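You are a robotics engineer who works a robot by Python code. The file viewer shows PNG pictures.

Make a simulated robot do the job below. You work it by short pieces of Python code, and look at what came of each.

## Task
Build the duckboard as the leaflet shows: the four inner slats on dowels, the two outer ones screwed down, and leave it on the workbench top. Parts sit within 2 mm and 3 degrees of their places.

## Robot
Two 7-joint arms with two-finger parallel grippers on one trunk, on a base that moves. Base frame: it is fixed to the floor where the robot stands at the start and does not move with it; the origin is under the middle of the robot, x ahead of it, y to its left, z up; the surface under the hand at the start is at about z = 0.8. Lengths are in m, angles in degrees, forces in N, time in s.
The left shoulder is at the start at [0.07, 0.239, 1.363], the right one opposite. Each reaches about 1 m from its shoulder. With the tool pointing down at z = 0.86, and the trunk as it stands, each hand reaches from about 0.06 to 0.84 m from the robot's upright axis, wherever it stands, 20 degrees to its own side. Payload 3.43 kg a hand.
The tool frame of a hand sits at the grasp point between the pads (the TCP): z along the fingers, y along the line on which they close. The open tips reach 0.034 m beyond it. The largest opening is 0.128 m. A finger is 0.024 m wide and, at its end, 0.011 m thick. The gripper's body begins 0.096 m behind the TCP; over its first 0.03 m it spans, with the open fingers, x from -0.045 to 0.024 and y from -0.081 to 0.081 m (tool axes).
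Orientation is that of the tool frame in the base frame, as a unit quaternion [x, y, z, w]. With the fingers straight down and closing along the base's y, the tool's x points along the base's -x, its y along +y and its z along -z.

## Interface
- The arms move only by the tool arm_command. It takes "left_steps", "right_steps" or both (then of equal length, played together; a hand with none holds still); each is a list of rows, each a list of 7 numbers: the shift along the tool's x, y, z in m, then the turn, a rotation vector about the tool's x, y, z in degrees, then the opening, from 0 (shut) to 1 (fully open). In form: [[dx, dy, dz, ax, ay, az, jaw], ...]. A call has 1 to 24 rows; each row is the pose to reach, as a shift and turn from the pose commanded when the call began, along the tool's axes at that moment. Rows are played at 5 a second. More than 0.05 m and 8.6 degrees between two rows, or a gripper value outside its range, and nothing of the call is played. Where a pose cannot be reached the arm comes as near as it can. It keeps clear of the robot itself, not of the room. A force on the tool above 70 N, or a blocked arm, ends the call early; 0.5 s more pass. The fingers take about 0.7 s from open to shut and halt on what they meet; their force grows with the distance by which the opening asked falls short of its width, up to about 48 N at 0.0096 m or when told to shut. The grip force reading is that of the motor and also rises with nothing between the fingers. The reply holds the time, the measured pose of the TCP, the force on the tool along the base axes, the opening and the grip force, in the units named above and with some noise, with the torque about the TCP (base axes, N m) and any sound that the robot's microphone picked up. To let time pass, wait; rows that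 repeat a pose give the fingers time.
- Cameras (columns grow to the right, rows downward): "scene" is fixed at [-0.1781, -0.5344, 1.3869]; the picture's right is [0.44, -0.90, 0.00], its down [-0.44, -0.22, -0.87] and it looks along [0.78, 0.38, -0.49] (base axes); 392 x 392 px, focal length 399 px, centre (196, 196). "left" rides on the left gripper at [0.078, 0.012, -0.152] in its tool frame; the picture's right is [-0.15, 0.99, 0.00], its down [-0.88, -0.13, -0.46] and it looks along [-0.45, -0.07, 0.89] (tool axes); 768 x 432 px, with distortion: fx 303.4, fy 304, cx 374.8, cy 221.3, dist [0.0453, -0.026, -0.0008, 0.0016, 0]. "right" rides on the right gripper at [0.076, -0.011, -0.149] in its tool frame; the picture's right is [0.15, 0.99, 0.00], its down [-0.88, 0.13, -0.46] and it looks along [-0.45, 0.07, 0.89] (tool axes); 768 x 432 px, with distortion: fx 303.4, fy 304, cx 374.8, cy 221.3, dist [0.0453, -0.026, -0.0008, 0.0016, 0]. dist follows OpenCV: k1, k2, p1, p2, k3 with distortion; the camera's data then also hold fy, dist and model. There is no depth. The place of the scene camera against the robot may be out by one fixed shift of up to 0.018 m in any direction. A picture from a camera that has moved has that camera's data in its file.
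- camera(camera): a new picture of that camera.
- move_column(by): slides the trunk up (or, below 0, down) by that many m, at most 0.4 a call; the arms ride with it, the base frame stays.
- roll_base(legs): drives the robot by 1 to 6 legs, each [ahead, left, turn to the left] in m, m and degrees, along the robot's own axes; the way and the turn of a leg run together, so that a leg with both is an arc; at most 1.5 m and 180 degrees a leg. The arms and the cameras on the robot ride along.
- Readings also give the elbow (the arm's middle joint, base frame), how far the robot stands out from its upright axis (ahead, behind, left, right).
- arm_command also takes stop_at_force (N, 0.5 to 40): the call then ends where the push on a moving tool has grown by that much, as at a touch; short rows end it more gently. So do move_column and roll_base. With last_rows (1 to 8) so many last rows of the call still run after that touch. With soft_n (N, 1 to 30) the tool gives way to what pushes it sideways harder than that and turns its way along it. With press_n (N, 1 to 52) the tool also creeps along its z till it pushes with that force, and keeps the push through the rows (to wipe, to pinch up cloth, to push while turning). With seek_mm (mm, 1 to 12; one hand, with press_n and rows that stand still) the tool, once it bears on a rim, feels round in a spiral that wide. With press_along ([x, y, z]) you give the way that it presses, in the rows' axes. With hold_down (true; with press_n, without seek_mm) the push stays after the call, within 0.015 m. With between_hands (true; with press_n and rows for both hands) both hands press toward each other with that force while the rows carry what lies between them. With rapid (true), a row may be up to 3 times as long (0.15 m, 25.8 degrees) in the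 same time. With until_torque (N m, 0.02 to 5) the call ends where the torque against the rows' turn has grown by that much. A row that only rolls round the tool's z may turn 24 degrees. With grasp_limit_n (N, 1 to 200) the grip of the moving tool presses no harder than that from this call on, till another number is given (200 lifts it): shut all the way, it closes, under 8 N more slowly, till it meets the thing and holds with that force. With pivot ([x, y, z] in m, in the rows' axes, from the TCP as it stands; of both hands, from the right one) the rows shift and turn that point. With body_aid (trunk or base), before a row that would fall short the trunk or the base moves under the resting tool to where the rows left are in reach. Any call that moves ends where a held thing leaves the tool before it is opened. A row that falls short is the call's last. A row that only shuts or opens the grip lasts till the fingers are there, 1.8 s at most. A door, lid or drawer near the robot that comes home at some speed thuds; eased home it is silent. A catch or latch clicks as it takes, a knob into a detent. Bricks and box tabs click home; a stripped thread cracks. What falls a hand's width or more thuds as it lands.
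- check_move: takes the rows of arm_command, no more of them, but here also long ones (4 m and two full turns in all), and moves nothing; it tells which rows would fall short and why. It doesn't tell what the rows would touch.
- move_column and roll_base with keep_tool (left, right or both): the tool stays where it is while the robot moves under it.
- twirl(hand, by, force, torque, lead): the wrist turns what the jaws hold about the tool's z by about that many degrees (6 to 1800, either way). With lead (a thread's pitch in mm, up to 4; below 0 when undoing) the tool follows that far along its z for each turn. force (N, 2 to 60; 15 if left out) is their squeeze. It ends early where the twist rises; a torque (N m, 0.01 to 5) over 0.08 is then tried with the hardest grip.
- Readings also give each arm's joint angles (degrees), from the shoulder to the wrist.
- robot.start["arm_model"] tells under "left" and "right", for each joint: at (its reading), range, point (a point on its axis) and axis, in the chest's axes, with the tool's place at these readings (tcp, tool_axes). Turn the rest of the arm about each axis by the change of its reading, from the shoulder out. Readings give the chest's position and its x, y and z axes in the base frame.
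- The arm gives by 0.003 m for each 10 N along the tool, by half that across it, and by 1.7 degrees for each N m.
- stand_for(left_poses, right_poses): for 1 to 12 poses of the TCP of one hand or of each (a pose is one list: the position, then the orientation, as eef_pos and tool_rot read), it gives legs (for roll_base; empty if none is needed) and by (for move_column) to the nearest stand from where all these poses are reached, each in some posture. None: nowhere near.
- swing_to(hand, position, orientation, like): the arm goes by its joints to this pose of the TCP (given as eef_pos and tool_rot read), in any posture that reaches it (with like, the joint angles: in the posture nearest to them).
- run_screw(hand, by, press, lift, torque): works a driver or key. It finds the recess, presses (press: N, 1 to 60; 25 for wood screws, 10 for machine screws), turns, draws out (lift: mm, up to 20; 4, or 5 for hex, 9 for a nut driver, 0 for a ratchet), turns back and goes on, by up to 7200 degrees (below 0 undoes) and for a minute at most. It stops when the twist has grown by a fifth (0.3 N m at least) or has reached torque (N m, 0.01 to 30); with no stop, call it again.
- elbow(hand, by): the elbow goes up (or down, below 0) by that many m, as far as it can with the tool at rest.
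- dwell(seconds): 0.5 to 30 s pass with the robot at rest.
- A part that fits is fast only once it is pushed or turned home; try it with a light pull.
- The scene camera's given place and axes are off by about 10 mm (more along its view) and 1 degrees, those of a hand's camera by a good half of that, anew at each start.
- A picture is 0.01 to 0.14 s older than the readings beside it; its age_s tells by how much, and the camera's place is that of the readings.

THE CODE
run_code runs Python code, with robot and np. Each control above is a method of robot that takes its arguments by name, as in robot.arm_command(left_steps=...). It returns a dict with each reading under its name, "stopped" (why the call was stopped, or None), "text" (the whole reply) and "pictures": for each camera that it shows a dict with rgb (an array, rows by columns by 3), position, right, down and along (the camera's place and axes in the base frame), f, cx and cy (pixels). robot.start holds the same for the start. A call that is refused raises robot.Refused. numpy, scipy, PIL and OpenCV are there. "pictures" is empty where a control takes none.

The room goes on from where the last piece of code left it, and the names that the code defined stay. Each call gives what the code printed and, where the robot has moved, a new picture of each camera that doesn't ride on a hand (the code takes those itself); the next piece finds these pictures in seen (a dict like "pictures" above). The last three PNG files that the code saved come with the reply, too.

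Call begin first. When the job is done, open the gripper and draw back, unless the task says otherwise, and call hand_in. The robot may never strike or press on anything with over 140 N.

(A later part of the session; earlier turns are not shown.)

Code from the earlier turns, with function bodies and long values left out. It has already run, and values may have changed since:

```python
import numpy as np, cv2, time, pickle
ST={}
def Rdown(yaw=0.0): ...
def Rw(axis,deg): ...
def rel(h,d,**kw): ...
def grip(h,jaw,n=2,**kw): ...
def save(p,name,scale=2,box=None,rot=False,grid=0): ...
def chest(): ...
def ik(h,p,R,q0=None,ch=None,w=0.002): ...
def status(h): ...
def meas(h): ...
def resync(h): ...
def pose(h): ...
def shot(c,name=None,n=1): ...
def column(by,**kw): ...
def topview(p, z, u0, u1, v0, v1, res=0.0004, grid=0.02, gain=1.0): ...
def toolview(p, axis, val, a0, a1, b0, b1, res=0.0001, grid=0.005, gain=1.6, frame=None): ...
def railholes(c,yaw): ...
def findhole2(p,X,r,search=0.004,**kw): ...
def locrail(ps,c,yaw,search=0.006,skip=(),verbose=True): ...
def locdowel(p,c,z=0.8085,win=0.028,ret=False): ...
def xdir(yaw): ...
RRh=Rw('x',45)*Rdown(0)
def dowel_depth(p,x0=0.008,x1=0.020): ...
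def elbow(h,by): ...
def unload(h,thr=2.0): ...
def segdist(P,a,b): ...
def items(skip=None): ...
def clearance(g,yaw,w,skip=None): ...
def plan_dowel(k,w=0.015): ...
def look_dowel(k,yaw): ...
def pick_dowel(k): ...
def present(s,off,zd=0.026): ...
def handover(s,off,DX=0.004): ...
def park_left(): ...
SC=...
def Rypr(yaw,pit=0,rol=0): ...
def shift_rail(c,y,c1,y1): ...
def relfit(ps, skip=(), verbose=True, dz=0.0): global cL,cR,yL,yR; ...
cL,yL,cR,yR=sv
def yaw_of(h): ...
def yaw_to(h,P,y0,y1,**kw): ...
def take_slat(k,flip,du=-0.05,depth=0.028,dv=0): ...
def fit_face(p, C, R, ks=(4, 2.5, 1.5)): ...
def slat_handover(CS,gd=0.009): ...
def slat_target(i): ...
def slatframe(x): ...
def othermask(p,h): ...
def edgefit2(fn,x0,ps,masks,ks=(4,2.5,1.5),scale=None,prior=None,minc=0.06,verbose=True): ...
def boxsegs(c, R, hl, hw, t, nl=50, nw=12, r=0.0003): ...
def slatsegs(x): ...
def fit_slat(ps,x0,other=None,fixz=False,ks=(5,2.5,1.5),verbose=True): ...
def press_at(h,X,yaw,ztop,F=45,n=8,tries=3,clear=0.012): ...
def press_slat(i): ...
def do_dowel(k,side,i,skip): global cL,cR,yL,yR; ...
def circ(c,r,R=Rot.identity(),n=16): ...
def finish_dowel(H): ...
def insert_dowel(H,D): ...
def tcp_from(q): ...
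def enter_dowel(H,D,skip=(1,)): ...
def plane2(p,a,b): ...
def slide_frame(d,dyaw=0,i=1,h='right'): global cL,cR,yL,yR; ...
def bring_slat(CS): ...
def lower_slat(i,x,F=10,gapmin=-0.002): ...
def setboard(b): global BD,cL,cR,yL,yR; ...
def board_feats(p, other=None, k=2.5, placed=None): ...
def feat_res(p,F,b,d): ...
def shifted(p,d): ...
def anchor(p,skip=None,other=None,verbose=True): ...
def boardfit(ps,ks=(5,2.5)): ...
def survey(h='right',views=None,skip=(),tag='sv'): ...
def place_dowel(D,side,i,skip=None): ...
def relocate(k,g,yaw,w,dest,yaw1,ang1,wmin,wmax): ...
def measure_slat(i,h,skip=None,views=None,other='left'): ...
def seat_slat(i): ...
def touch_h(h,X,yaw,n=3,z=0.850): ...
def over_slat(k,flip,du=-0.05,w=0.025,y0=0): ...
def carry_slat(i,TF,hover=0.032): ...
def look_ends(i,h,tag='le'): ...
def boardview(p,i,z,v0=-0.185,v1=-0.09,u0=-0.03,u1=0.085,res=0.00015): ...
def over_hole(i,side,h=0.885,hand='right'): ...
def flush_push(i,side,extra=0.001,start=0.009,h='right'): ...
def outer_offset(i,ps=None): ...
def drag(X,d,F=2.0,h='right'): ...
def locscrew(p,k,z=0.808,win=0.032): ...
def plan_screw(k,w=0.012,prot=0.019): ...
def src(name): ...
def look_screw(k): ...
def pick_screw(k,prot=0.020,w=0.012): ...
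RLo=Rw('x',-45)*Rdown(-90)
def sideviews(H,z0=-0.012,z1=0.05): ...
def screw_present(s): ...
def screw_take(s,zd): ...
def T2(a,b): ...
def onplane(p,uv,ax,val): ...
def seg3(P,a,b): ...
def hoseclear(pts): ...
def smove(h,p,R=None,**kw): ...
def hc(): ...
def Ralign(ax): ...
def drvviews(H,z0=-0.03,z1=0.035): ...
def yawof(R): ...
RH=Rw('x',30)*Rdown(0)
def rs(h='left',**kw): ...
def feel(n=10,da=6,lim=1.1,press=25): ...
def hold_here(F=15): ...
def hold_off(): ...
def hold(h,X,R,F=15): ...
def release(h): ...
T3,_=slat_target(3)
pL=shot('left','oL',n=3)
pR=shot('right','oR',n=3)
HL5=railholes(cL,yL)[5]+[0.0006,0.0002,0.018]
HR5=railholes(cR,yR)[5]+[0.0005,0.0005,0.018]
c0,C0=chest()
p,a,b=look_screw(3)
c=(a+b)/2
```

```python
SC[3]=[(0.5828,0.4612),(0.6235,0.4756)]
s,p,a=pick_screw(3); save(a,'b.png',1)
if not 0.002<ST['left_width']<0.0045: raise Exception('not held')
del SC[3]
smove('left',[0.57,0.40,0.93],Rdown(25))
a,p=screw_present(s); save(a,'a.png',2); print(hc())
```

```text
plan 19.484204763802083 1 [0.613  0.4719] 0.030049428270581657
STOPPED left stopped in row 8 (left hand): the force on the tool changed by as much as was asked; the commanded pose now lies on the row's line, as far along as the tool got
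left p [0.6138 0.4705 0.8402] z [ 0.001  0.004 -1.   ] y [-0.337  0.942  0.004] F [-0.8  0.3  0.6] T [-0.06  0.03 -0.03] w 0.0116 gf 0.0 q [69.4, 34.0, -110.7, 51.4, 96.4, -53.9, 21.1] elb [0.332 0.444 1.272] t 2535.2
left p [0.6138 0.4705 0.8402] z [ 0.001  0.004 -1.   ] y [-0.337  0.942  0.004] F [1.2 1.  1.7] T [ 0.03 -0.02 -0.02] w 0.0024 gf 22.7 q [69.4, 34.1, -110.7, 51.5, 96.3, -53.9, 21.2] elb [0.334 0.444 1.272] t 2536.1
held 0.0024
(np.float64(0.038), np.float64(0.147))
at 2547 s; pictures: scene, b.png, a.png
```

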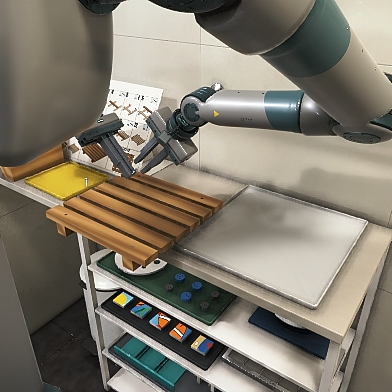

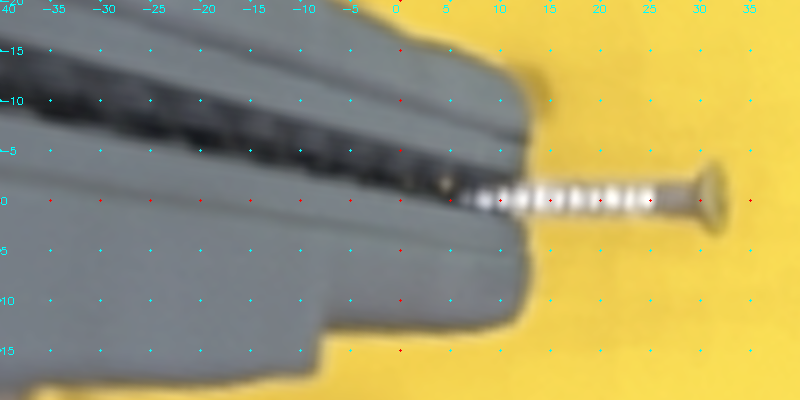

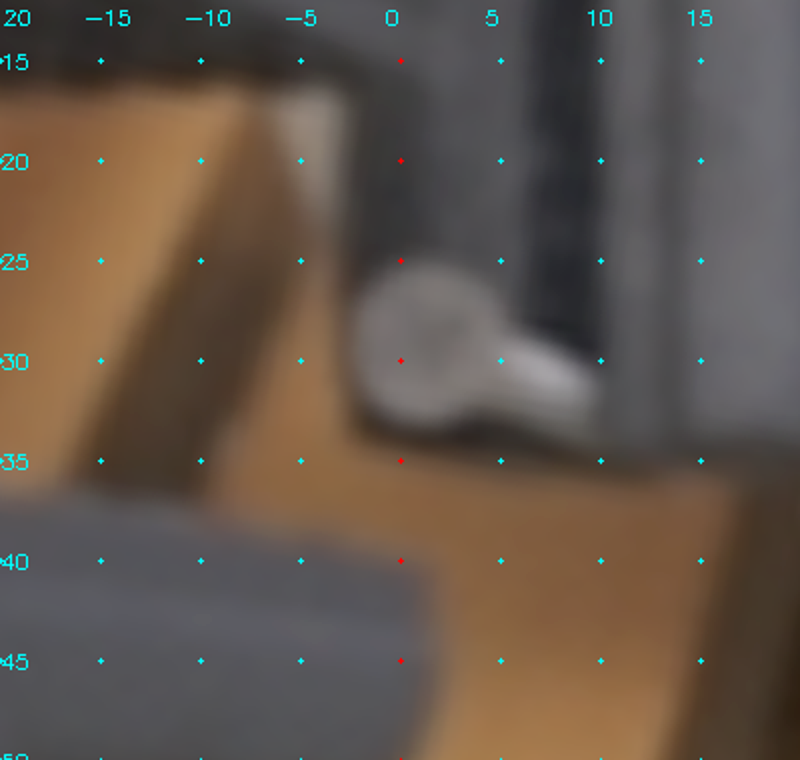

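```python
im=screw_take(s,0.0294); save(im,'a.png',1.4)
```

```text
right p [0.5737 0.1071 0.9448] z [ 0.     0.707 -0.707] y [0.    0.707 0.707] F [-0.6 -0.3  0.7] T [ 0.01 -0.01  0.01] w 0.0063 gf 37.7 q [52.9, 28.0, -87.6, 102.0, -128.8, 37.4, -85.4] elb [ 0.558 -0.396  1.18 ] t 2551.1
at 2557 s; pictures: scene, a.png
```

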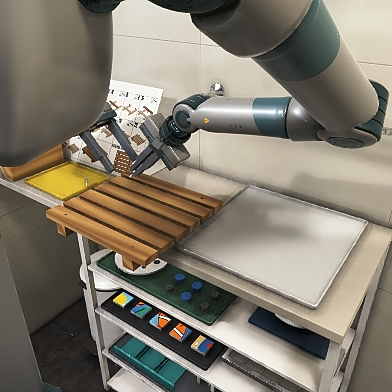

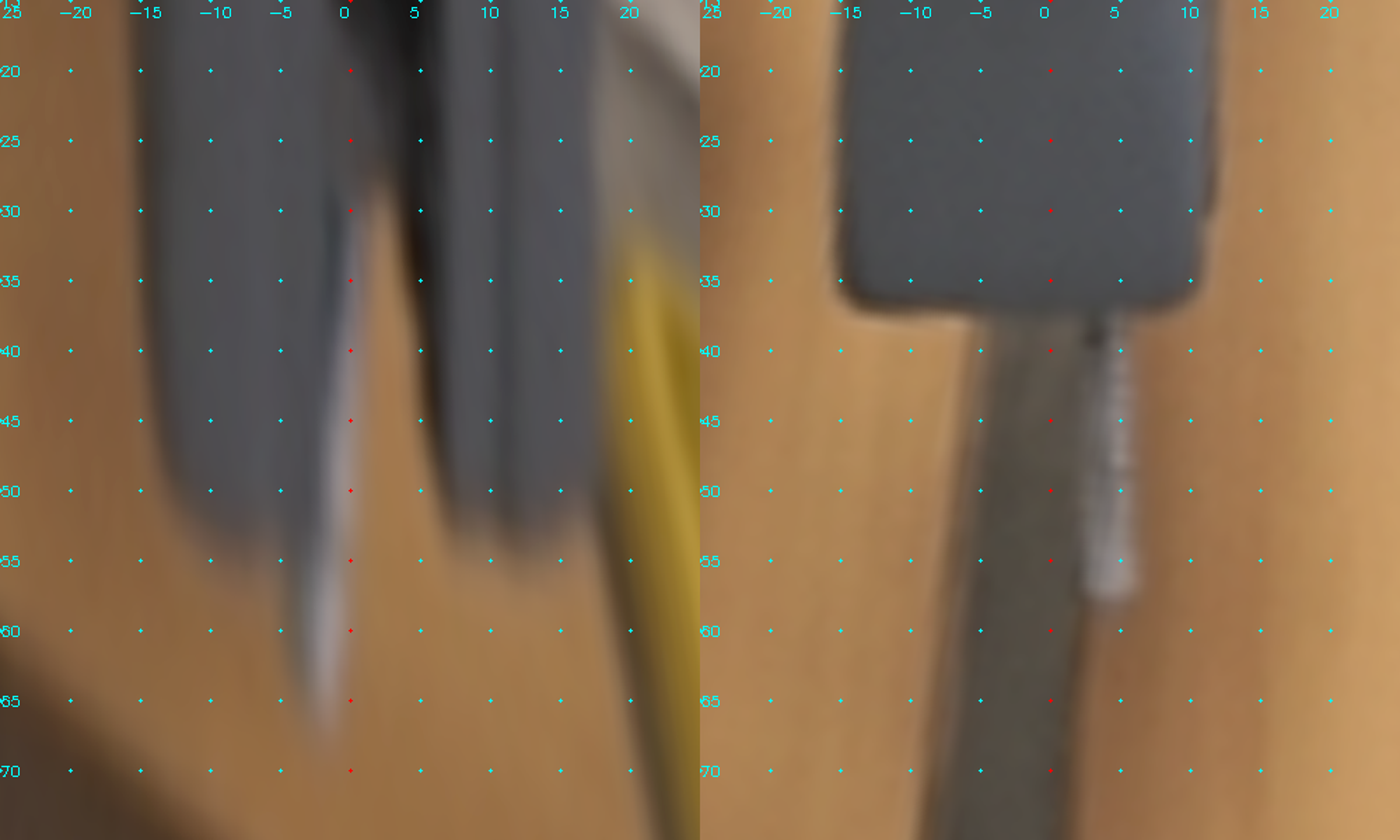

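```python
TIP=np.array([0.0042,-0.0021,0.062]); Rs=Rw('x',3.2)*Rdown(0)
smove('left',[0.58,0.32,0.97],Rdown(50)); smove('left',[0.59,0.34,0.97],Rdown(-45))
Pl=np.array([0.648,HL5[1]+0.10,0.92])
smove('left',Pl+[-0.02,0,0.02],RLo,jaw=0.55); smove('left',Pl,RLo,hold=2); print(hc())
Pr=HL5+[0,0,0.007]-Rs.apply(TIP)
smove('right',Pr+[-0.03,-0.04,0.035],Rs); smove('right',Pr,Rs,step=0.012,hold=3)
im,pl,pr=sideviews(HL5); save(im,'a.png',1.2); status('right'); status('left')
```

```text
(np.float64(0.026), np.float64(0.155))
right p [0.6663 0.2034 0.919 ] z [ 0.     0.057 -0.998] y [-0.     0.998  0.057] F [ 0.2 -0.3 -1.1] T [-0.01 -0.03  0.02] w 0.0063 gf 38.0 q [68.6, -7.9, -95.7, 48.1, -103.9, 70.6, -104.2] elb [ 0.554 -0.118  1.258] t 2571.2
left p [0.6479 0.3055 0.92  ] z [ 0.    -0.707 -0.707] y [ 1. -0.  0.] F [ 0.3  0.5 -0.9] T [ 0.01 -0.03 -0.01] w 0.0703 gf 0.0 q [62.4, 29.7, -86.6, 41.2, 128.2, -75.4, -111.1] elb [0.344 0.417 1.237] t 2571.2
at 2571 s; pictures: scene, a.png
```

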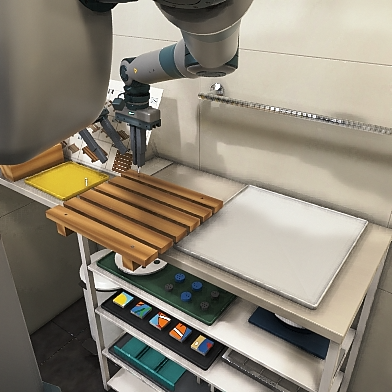

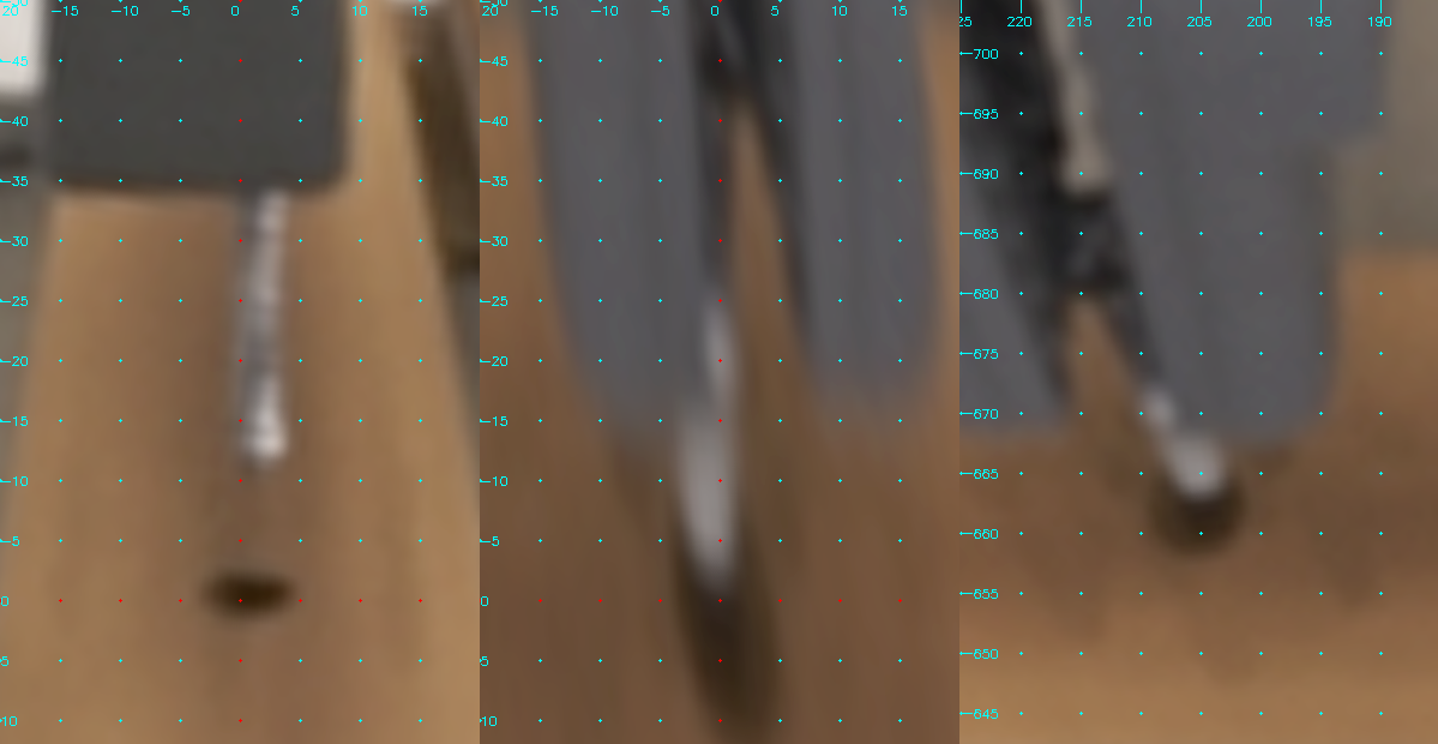

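```python
code='''
def sink(H,Rs,TIP):
    P0=pose('right')[0]; z=lambda d:0.850-d-Rs.apply(TIP)[2]
    r=smove('right',np.r_[P0[:2],z(0.011)],Rs,step=0.0012,hold=1,stop_at_force=2.5)
    if not r['stopped']: r=smove('right',np.r_[P0[:2],z(0.0255)],Rs,step=0.001,hold=2,stop_at_force=3)
    status('right'); d=0.850-(meas('right')[0]+Rs.apply(TIP))[2]; print('depth',d); return d
'''
open('lib44.py','a').write(code); exec(code)
rel('right',[0.001,0.0011,-0.003],step=0.001,hold=2)
im,pl,pr=sideviews(HL5); save(im,'a.png',1.1)
```

```text
at 2574 s; pictures: scene, a.png
```

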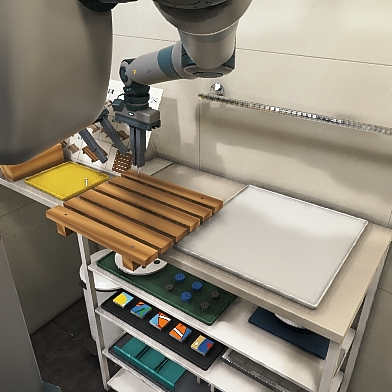

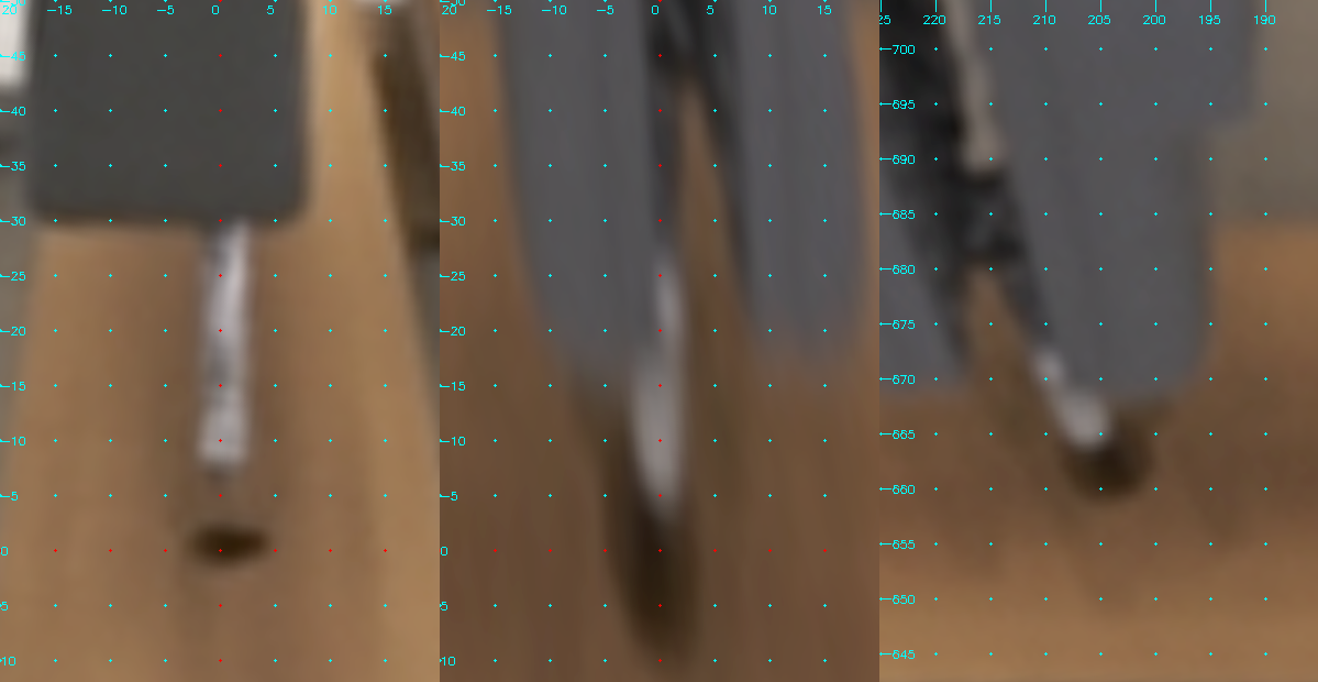

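```python
rel('right',[-0.0005,-0.0004,-0.001],hold=1)
d=sink(HL5,pose('right')[1],TIP)
im,pl,pr=sideviews(HL5); save(im,'a.png',1.1)
```

```text
STOPPED right stopped in row 14 (right hand): the force on the tool changed by as much as was asked; the commanded pose now lies on the row's line, as far along as the tool got
right p [0.6675 0.2037 0.8912] z [-0.001  0.06  -0.998] y [-0.001  0.998  0.06 ] F [-0.6  0.1 -0.2] T [0.02 0.03 0.  ] w 0.0063 gf 37.3 q [66.2, -10.1, -96.1, 41.8, -104.0, 68.2, -107.7] elb [ 0.541 -0.107  1.244] t 2580.7
depth 0.020819900382632484
at 2582 s; pictures: scene, a.png
```

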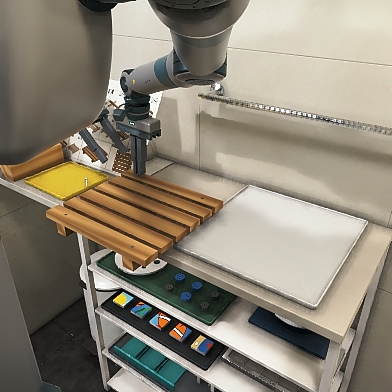

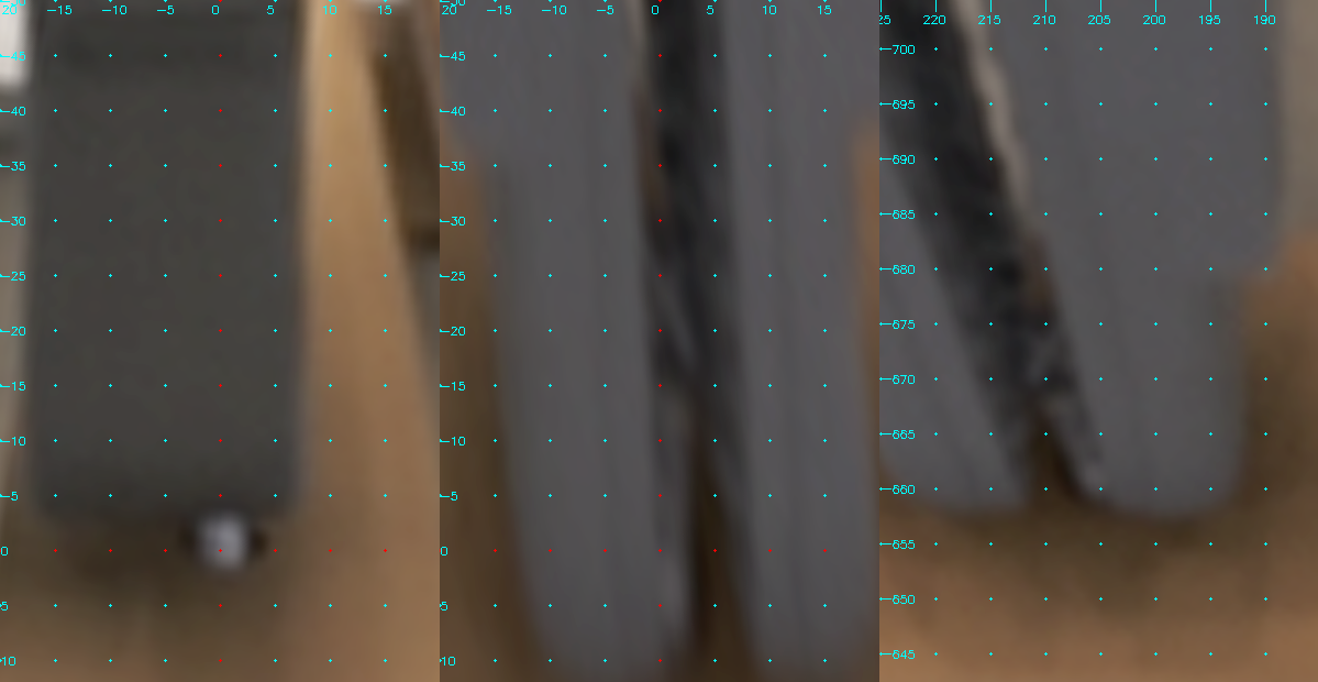

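```python
grip('right',0.2,n=4)
rel('right',[0,0,0.04],step=0.008,hold=2)
im,pl,pr=sideviews(HL5); save(im,'a.png',1.1)
smove('right',[0.62,0.10,0.99],Rdown(0)); smove('right',[0.56,-0.02,0.99],RRh,jaw=0.16)
smove('left',[0.60,0.34,0.97],Rdown(-45)); smove('left',[0.58,0.37,0.94],Rdown(30))
p,a,b=look_screw(1); c=(a+b)/2; print(hc(),SC[1])
save(topview(p,0.808,c[0]-0.035,c[0]+0.035,c[1]-0.04,c[1]+0.035,0.0001,0.005),'b.png',1)
for prot in (0.020,0.018,0.017,0.016): print(prot,plan_screw(1,0.012,prot),plan_screw(1,0.010,prot)[3])
```

```text
screw 1 [0.6077 0.3838] [0.5793 0.3477] 0.04595372515405062
(np.float64(0.051), np.float64(0.159)) [array([0.6067, 0.3814]), array([0.5788, 0.3474])]
0.02 (np.float64(50.700111583965935), -1, array([0.5864, 0.3566]), np.float64(0.001091478053573014)) 0.0017248574191396915
0.018 (np.float64(50.700111583965935), -1, array([0.5877, 0.3582]), np.float64(0.002639160940051233)) 0.0032725403056179103
0.017 (np.float64(50.700111583965935), -1, array([0.5883, 0.359 ]), np.float64(0.0034130023832903422)) 0.00404638174885702
0.016 (np.float64(50.700111583965935), -1, array([0.589 , 0.3597]), np.float64(0.004186843826529452)) 0.004820223192096129
at 2601 s; pictures: scene, a.png, b.png
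```

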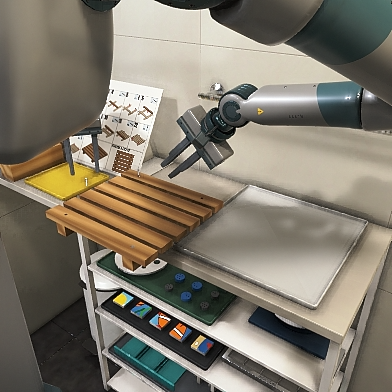

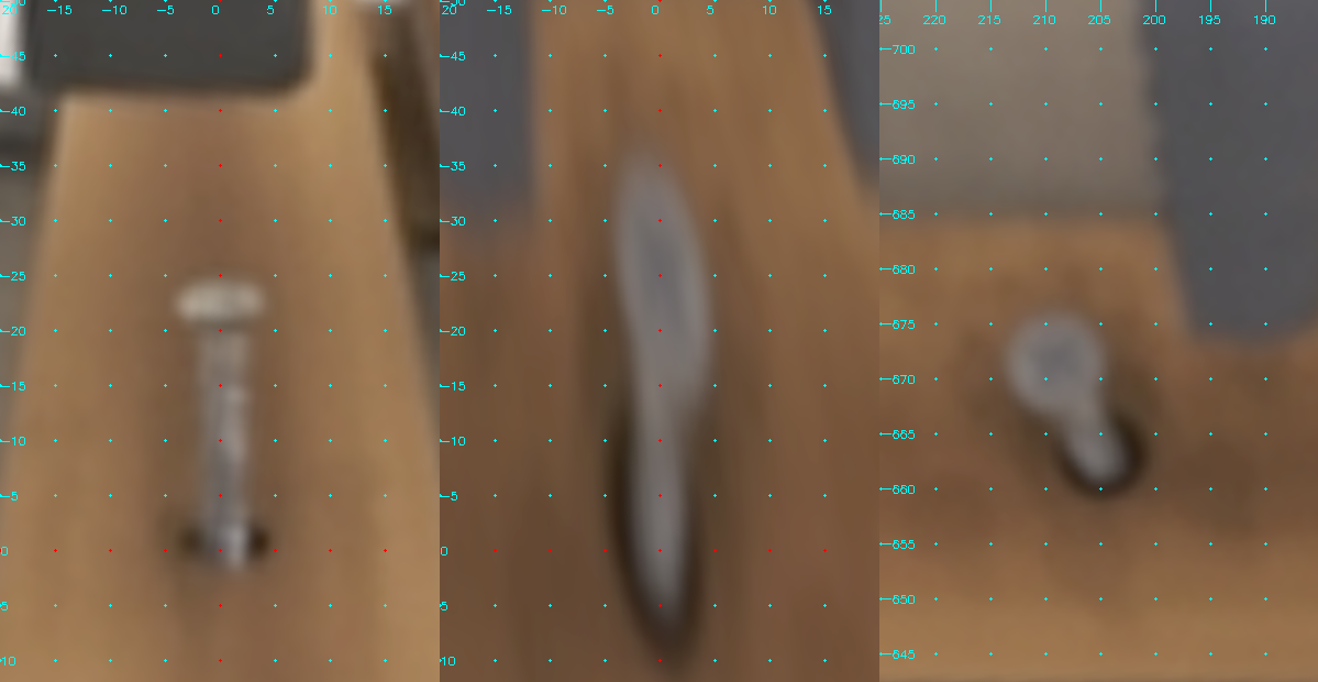

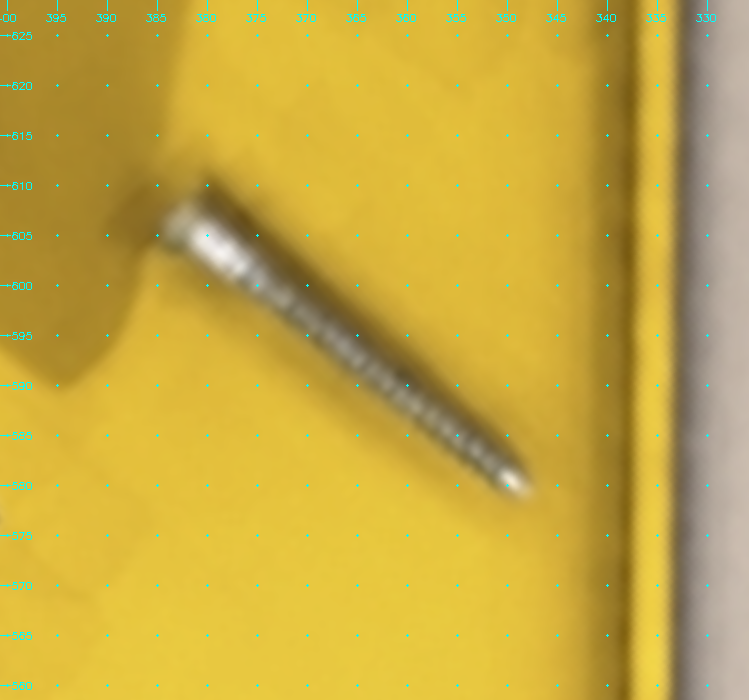

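```python
SC[1]=[tuple(a),tuple(b)]
s,p,a=pick_screw(1,prot=0.018,w=0.011); save(a,'b.png',1)
if not 0.002<ST['left_width']<0.0045: raise Exception('not held')
del SC[1]
smove('left',[0.57,0.36,0.93],Rdown(5))
a,p=screw_present(s); save(a,'a.png',2); print(hc())
```

```text
plan 51.77196635238465 -1 [0.5892 0.3602] 0.0050614148705510065
STOPPED left stopped in row 9 (left hand): the force on the tool changed by as much as was asked; the commanded pose now lies on the row's line, as far along as the tool got
left p [0.5903 0.3603 0.8404] z [ 0.001 -0.002 -1.   ] y [-0.785  0.62  -0.002] F [-0.4 -0.1 -0.1] T [-0.03  0.01  0.  ] w 0.0107 gf 0.0 q [71.9, 34.7, -114.9, 73.1, 83.9, -52.1, 78.5] elb [0.333 0.447 1.286] t 2606.5
left p [0.5903 0.3603 0.8404] z [ 0.001 -0.002 -1.   ] y [-0.785  0.62  -0.002] F [-0.1 -0.7 -0.3] T [ 0.05 -0.01 -0.01] w 0.0025 gf 25.0 q [71.9, 34.6, -114.9, 72.9, 84.1, -52.3, 78.4] elb [0.333 0.447 1.286] t 2607.7
held 0.0025
(np.float64(0.035), np.float64(0.146))
at 2619 s; pictures: scene, b.png, a.png
```

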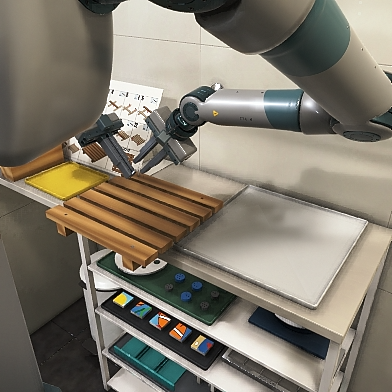

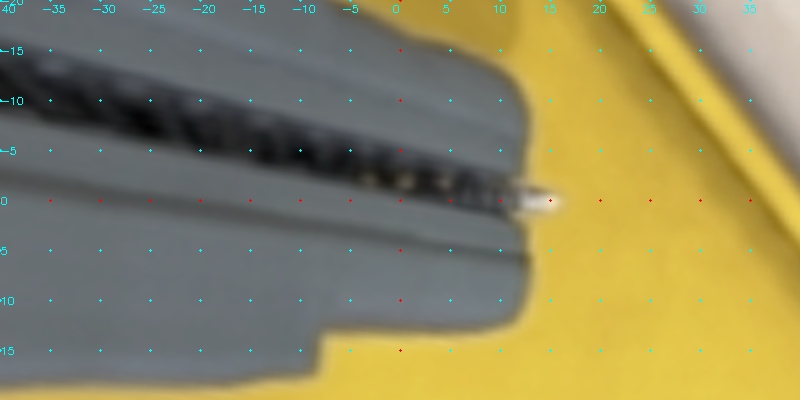

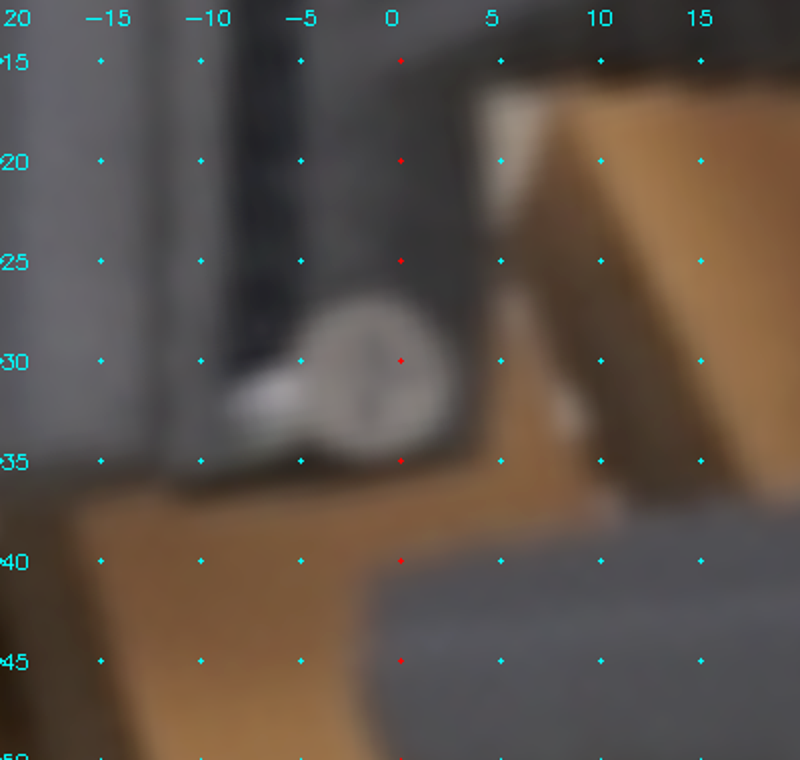

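```python
im=screw_take(s,0.0307); save(im,'a.png',1.4)
```

```text
right p [0.5742 0.1072 0.9432] z [ 0.001  0.707 -0.708] y [0.001 0.708 0.707] F [-1.1  1.3  0. ] T [0.06 0.01 0.01] w 0.0064 gf 35.9 q [53.6, 28.0, -89.1, 101.7, -129.3, 36.2, -84.2] elb [ 0.56  -0.388  1.186] t 2622.9
at 2628 s; pictures: scene, a.png
```

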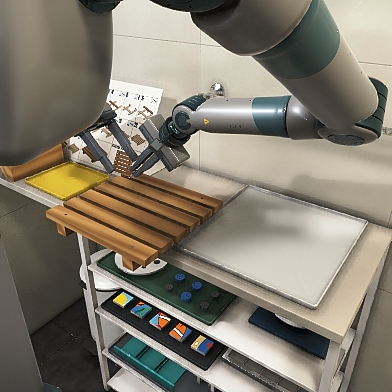

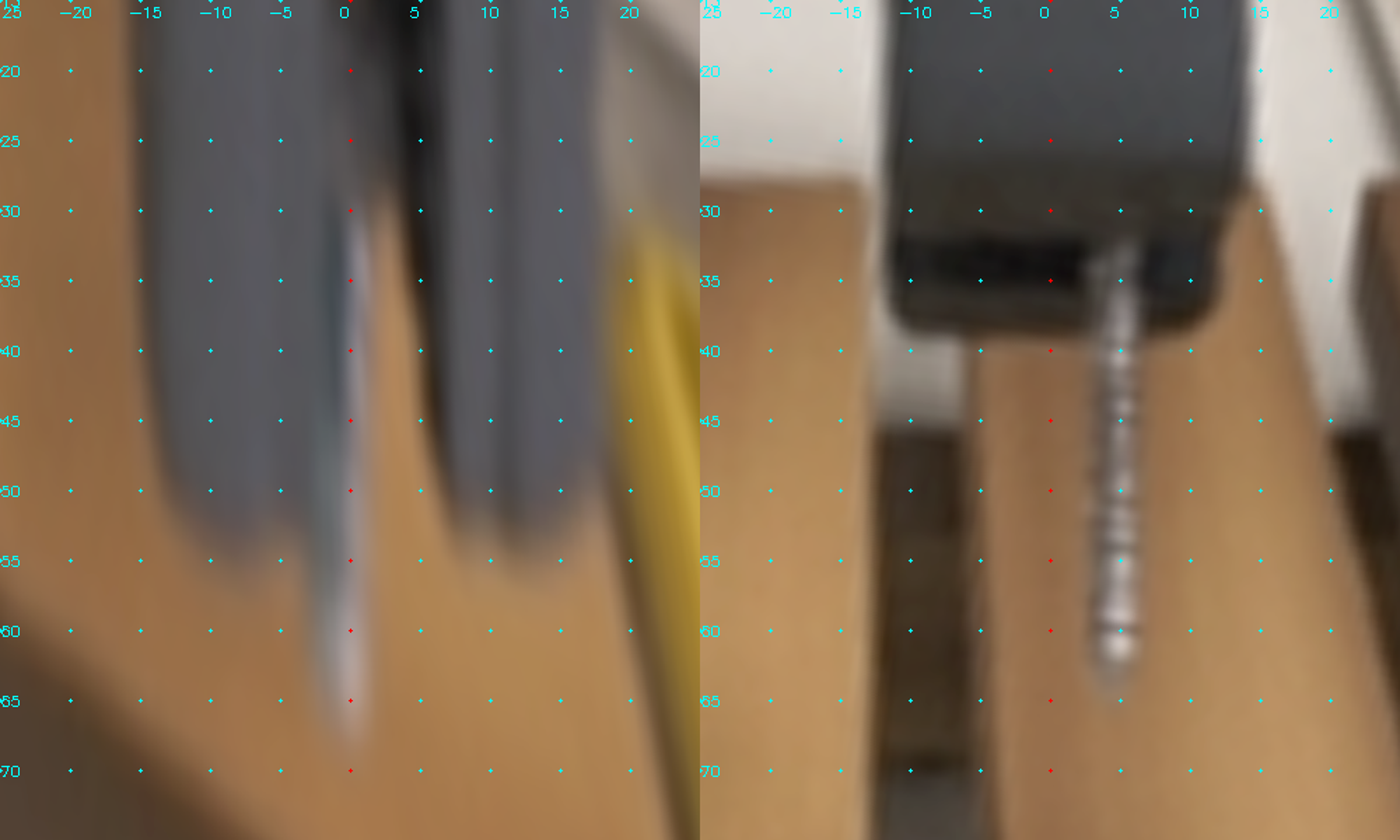

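```python
TIP=np.array([0.0044,-0.0005,0.0655]); Rs=Rw('x',0.8)*Rdown(0)
Pr=HR5+[0,0,0.006]-Rs.apply(TIP)
smove('right',Pr+[-0.03,0.0,0.04],Rs); smove('right',Pr,Rs,step=0.012,hold=3)
Pl=np.array([0.655,HR5[1]+0.10,0.92])
smove('left',Pl+[-0.02,0.04,0.03],RLo); smove('left',Pl,RLo,hold=2); print(hc())
im,pl,pr=sideviews(HR5); save(im,'a.png',1.2); status('right'); status('left')
```

```text
(np.float64(0.107), np.float64(0.234))
right p [ 0.6661 -0.0248  0.9213] z [ 0.     0.015 -1.   ] y [-0.     1.     0.015] F [ 0.3 -0.5  1.6] T [0.02 0.01 0.  ] w 0.0064 gf 36.1 q [70.4, 23.6, -100.4, 88.9, -108.7, 71.2, -93.0] elb [ 0.613 -0.347  1.27 ] t 2635.4
left p [0.6549 0.0751 0.9197] z [-0.    -0.706 -0.708] y [ 1.    -0.001  0.   ] F [0.7 0.3 1.3] T [-0.02  0.01 -0.02] w 0.077 gf 0.0 q [63.0, 23.1, -94.0, 67.4, 120.6, -52.0, -84.5] elb [0.372 0.376 1.227] t 2635.4
at 2635 s; pictures: scene, a.png
```

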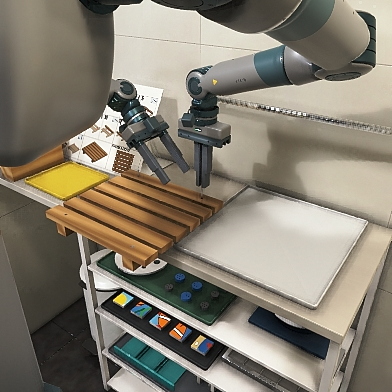

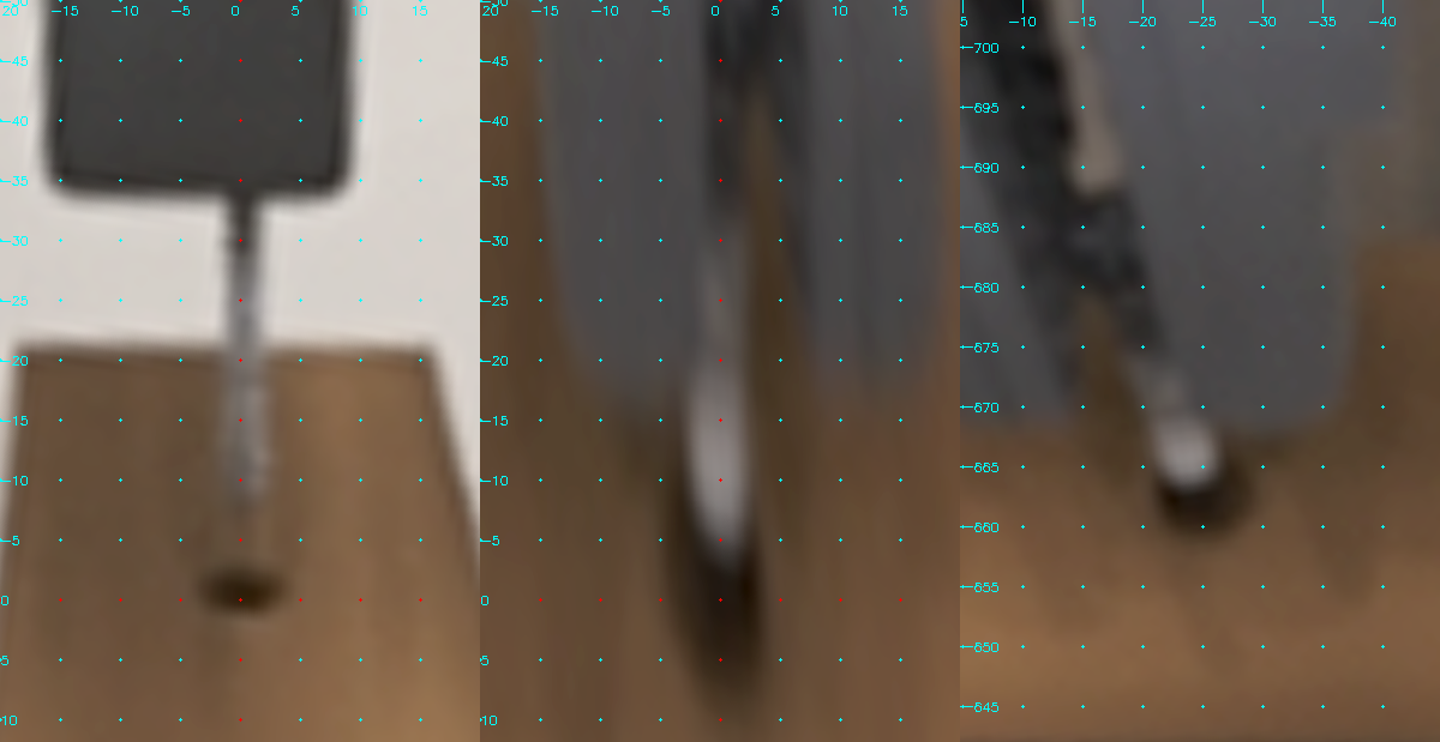

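```python
d=sink(HR5,pose('right')[1],TIP)
if d>0.0198:
    grip('right',0.2,n=4); rel('right',[0,0,0.04],step=0.008,hold=2)
im,pl,pr=sideviews(HR5); save(im,'a.png',1.1)
```

```text
STOPPED right stopped in row 13 (right hand): the force on the tool changed by as much as was asked; the commanded pose now lies on the row's line, as far along as the tool got
right p [ 0.6668 -0.0256  0.8955] z [ 0.001  0.016 -1.   ] y [-0.001  1.     0.016] F [-0.1  0.7  0.9] T [0.01 0.01 0.01] w 0.0064 gf 36.1 q [68.4, 22.7, -101.0, 86.0, -109.9, 69.2, -94.2] elb [ 0.605 -0.339  1.256] t 2641.8
depth 0.02000131362653912
at 2646 s; pictures: scene, a.png
```

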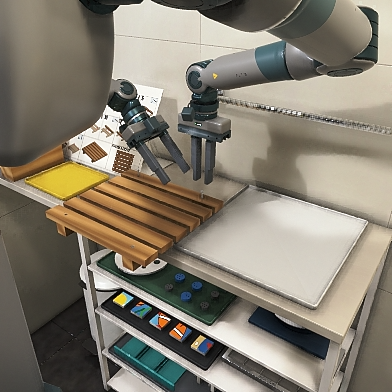

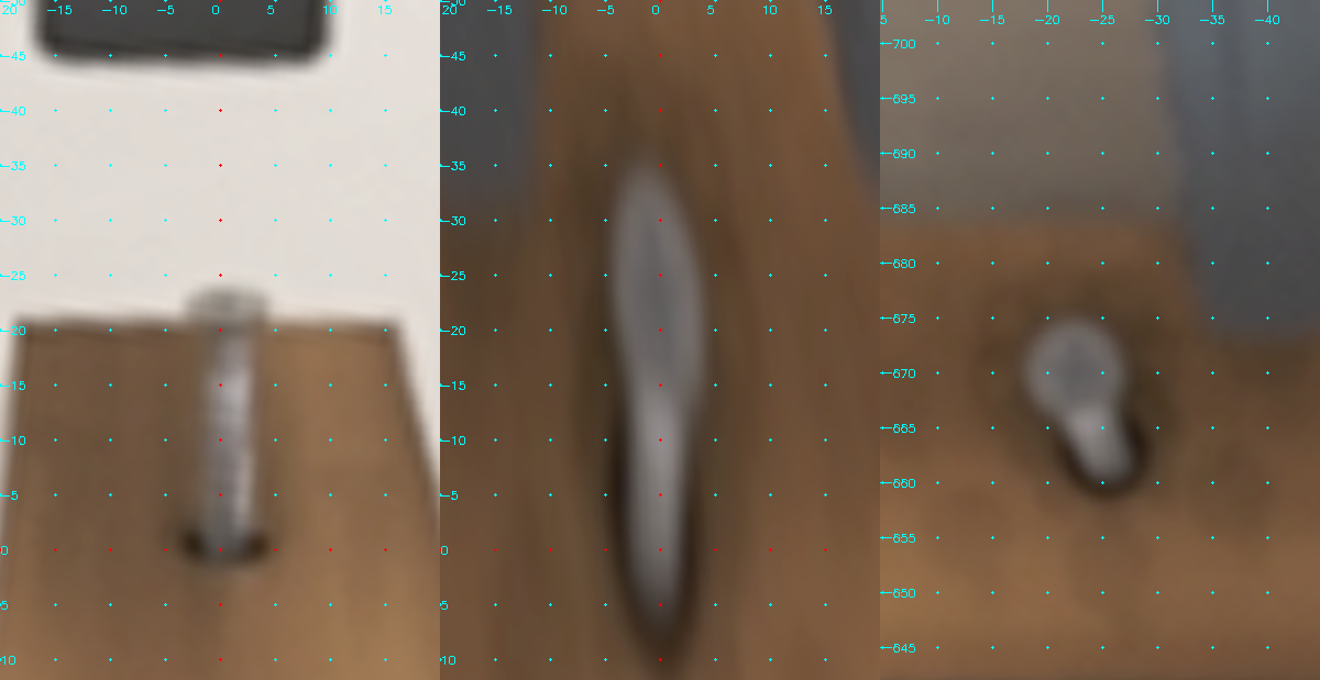

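```python
smove('right',[0.62,-0.08,0.99],Rdown(0))
smove('left',[0.62,0.20,0.99],RLo); smove('left',[0.59,0.33,1.0],Rdown(-40)); smove('left',[0.58,0.40,1.02],Rdown(30))
column(0.035)
smove('left',[0.59,0.44,1.08],Rdown(90)); print(hc())
smove('left',[0.6115,0.55,1.06],Rdown(90),jaw=0.5,hold=2); q1=shot('left','drv1',n=2)
smove('left',[0.6115,0.5995,1.06],Rdown(90),jaw=0.5,hold=2); print(hc()); q2=shot('left','drv2',n=2)
save(np.hstack([topview(q,0.996,0.58,0.64,0.565,0.63,0.0001,0.005,1.2) for q in (q1,q2)]),'a.png',1.1)
```

```text
None [ 0.0763 -0.1099  1.4479]
(np.float64(0.14), np.float64(0.1))
(np.float64(0.102), np.float64(0.045))
at 2661 s; pictures: scene, a.png
```

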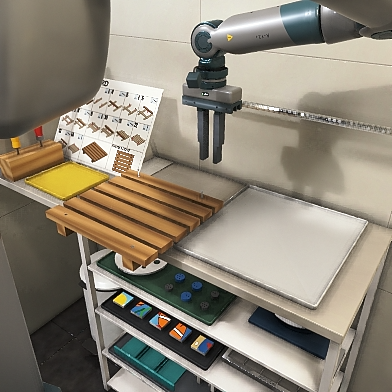

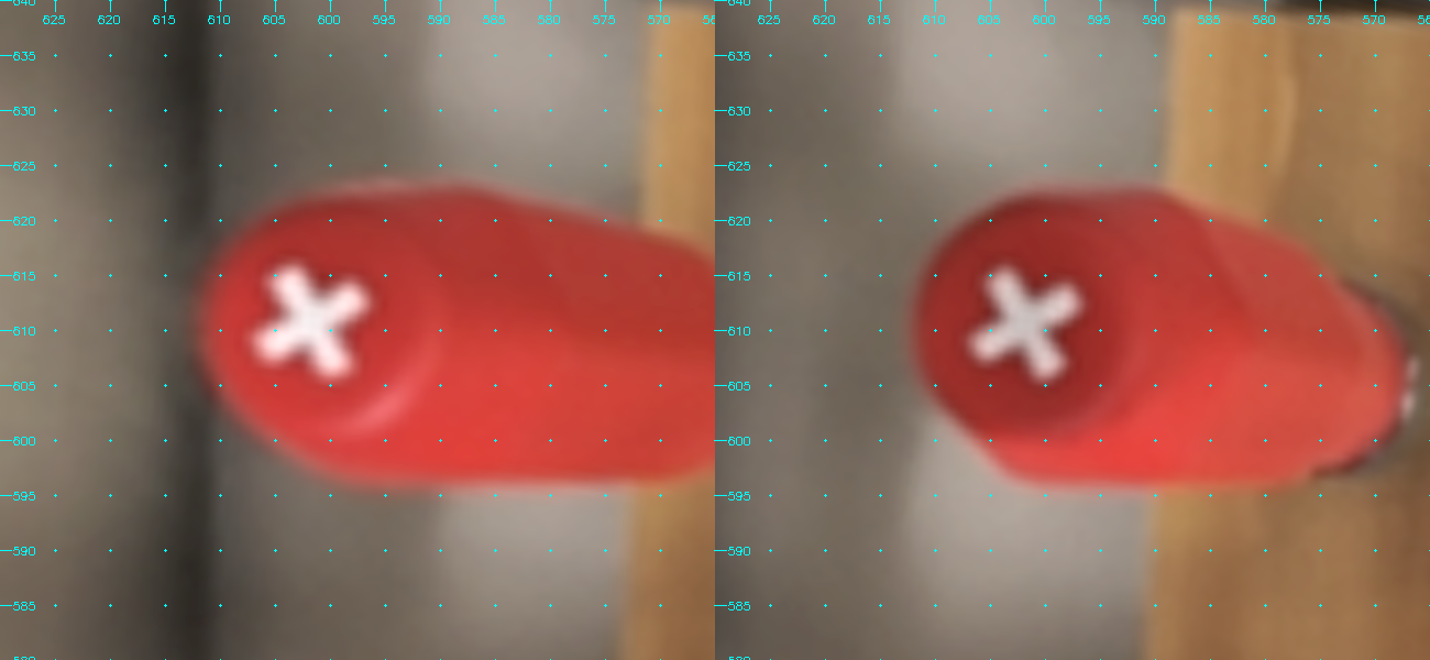

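```python
DT=np.array([0.6107,0.6017,0.996]); A0=np.array([0.6104,0.5993,0.868]); ax=(DT-A0)/np.linalg.norm(DT-A0)
RD=Ralign(ax)*Rdown(87); GD=DT-ax*0.036
smove('left',GD+ax*0.08,RD,jaw=0.36,hold=2)
r=smove('left',GD,RD,step=0.005,hold=2,stop_at_force=3); print(hc())
if r['stopped']: raise Exception('touch')
grip('left',0.24,n=2,grasp_limit_n=200); grip('left',0.0,n=5,grasp_limit_n=200); status('left')
a=toolview(shot('left','drv6',n=2),2,-0.036,-0.03,0.04,-0.03,0.03,gain=1.2); save(a,'a.png',1)
r=smove('left',pose('left')[0]+ax*0.03,pose('left')[1],step=0.004,stop_at_force=8)
if r['stopped']: raise Exception('stuck')
r=smove('left',pose('left')[0]+ax*0.075,pose('left')[1],step=0.006,stop_at_force=8,hold=2); status('left')
smove('left',[0.59,0.46,1.085],Rdown(85)); smove('left',[0.62,0.28,1.08],Rdown(0)); status('left')
```

```text
(np.float64(0.045), np.float64(0.063))
left p [0.6104 0.6004 0.9598] z [-0.002 -0.018 -1.   ] y [-0.999  0.053  0.001] F [0.5 0.2 0.2] T [ 0.03  0.05 -0.01] w 0.0269 gf 47.7 q [75.0, 36.3, -110.9, 33.5, 109.9, -64.0, 64.4] elb [0.332 0.457 1.336] t 2669.3
left p [0.6108 0.6026 1.0644] z [-0.001 -0.018 -1.   ] y [-0.999  0.054  0.   ] F [ 0.1 -0.2  0.1] T [ 0.01  0.   -0.02] w 0.0269 gf 48.1 q [86.0, 43.2, -111.8, 47.8, 105.9, -70.2, 72.0] elb [0.305 0.493 1.41 ] t 2675.7
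left p [0.62   0.2797 1.0792] z [-0.002  0.002 -1.   ] y [-0.003  1.     0.002] F [-0.5  0.2 -0.5] T [ 0.01 -0.01 -0.04] w 0.0269 gf 47.7 q [91.9, 34.2, -114.4, 92.2, 90.6, -66.9, 40.8] elb [0.361 0.451 1.453] t 2681.6
at 2682 s; pictures: scene, a.png
```

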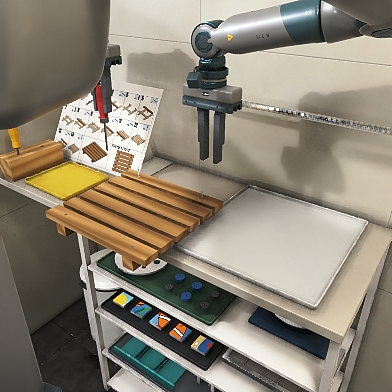

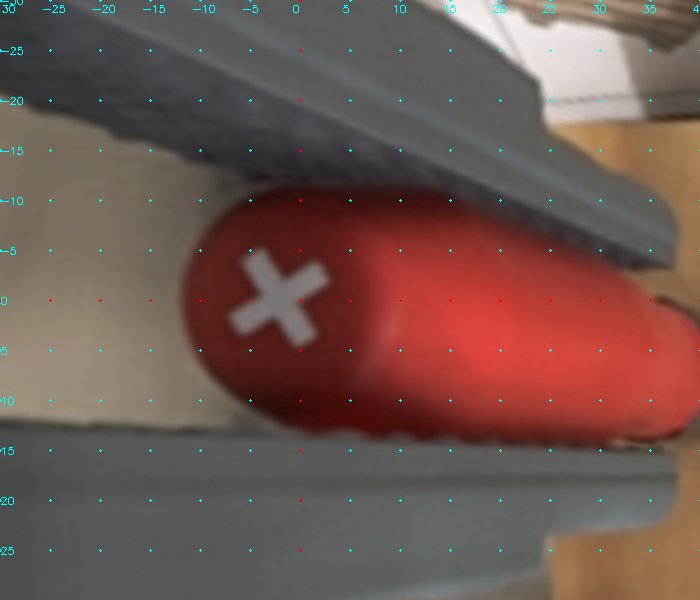

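```python
smove('right',[0.65,0.0,0.97],RH,jaw=0.0); grip('right',0.0,n=1,grasp_limit_n=200)
hold('right',np.array([0.662,0.06]),RH,16); status('right')
DTIP=np.array([-0.001,0.0,0.154]); HD=HL5+[0,0,0.0223]
smove('left',HD+[0,0,0.035]-Rdown(0).apply(DTIP),Rdown(0),hold=1)
smove('left',HD+[0,0,0.009]-Rdown(0).apply(DTIP),Rdown(0),step=0.005,hold=3,stop_at_force=3); status('left'); print(hc())
im,pl,pr=drvviews(HD); save(im,'a.png',1.2); save(pr,'b.png',1.5)
```

```text
STOPPED right stopped in row 8 (right hand): the force on the tool changed by as much as was asked; the commanded pose now lies on the row's line, as far along as the tool got
right holds [-0.5 -2.1 14.7]
right p [0.6633 0.0601 0.8851] z [-0.002  0.509 -0.861] y [-0.001  0.861  0.509] F [-0.5 -2.1 14.7] T [0.05 0.01 0.01] w 0.0 gf 18.5 q [56.1, 23.6, -92.9, 78.7, -109.4, 39.2, -107.4] elb [ 0.57  -0.36   1.224] t 2690.1
left p [0.6614 0.2049 1.0349] z [-0.001  0.001 -1.   ] y [-0.001  1.     0.001] F [-0.9  0.1 -1. ] T [-0.03 -0.   -0.01] w 0.0268 gf 47.7 q [86.5, 22.8, -113.3, 82.3, 89.9, -65.4, 43.4] elb [0.412 0.388 1.416] t 2694.2
(np.float64(0.209), np.float64(0.222))
at 2695 s; pictures: scene, a.png, b.png
```

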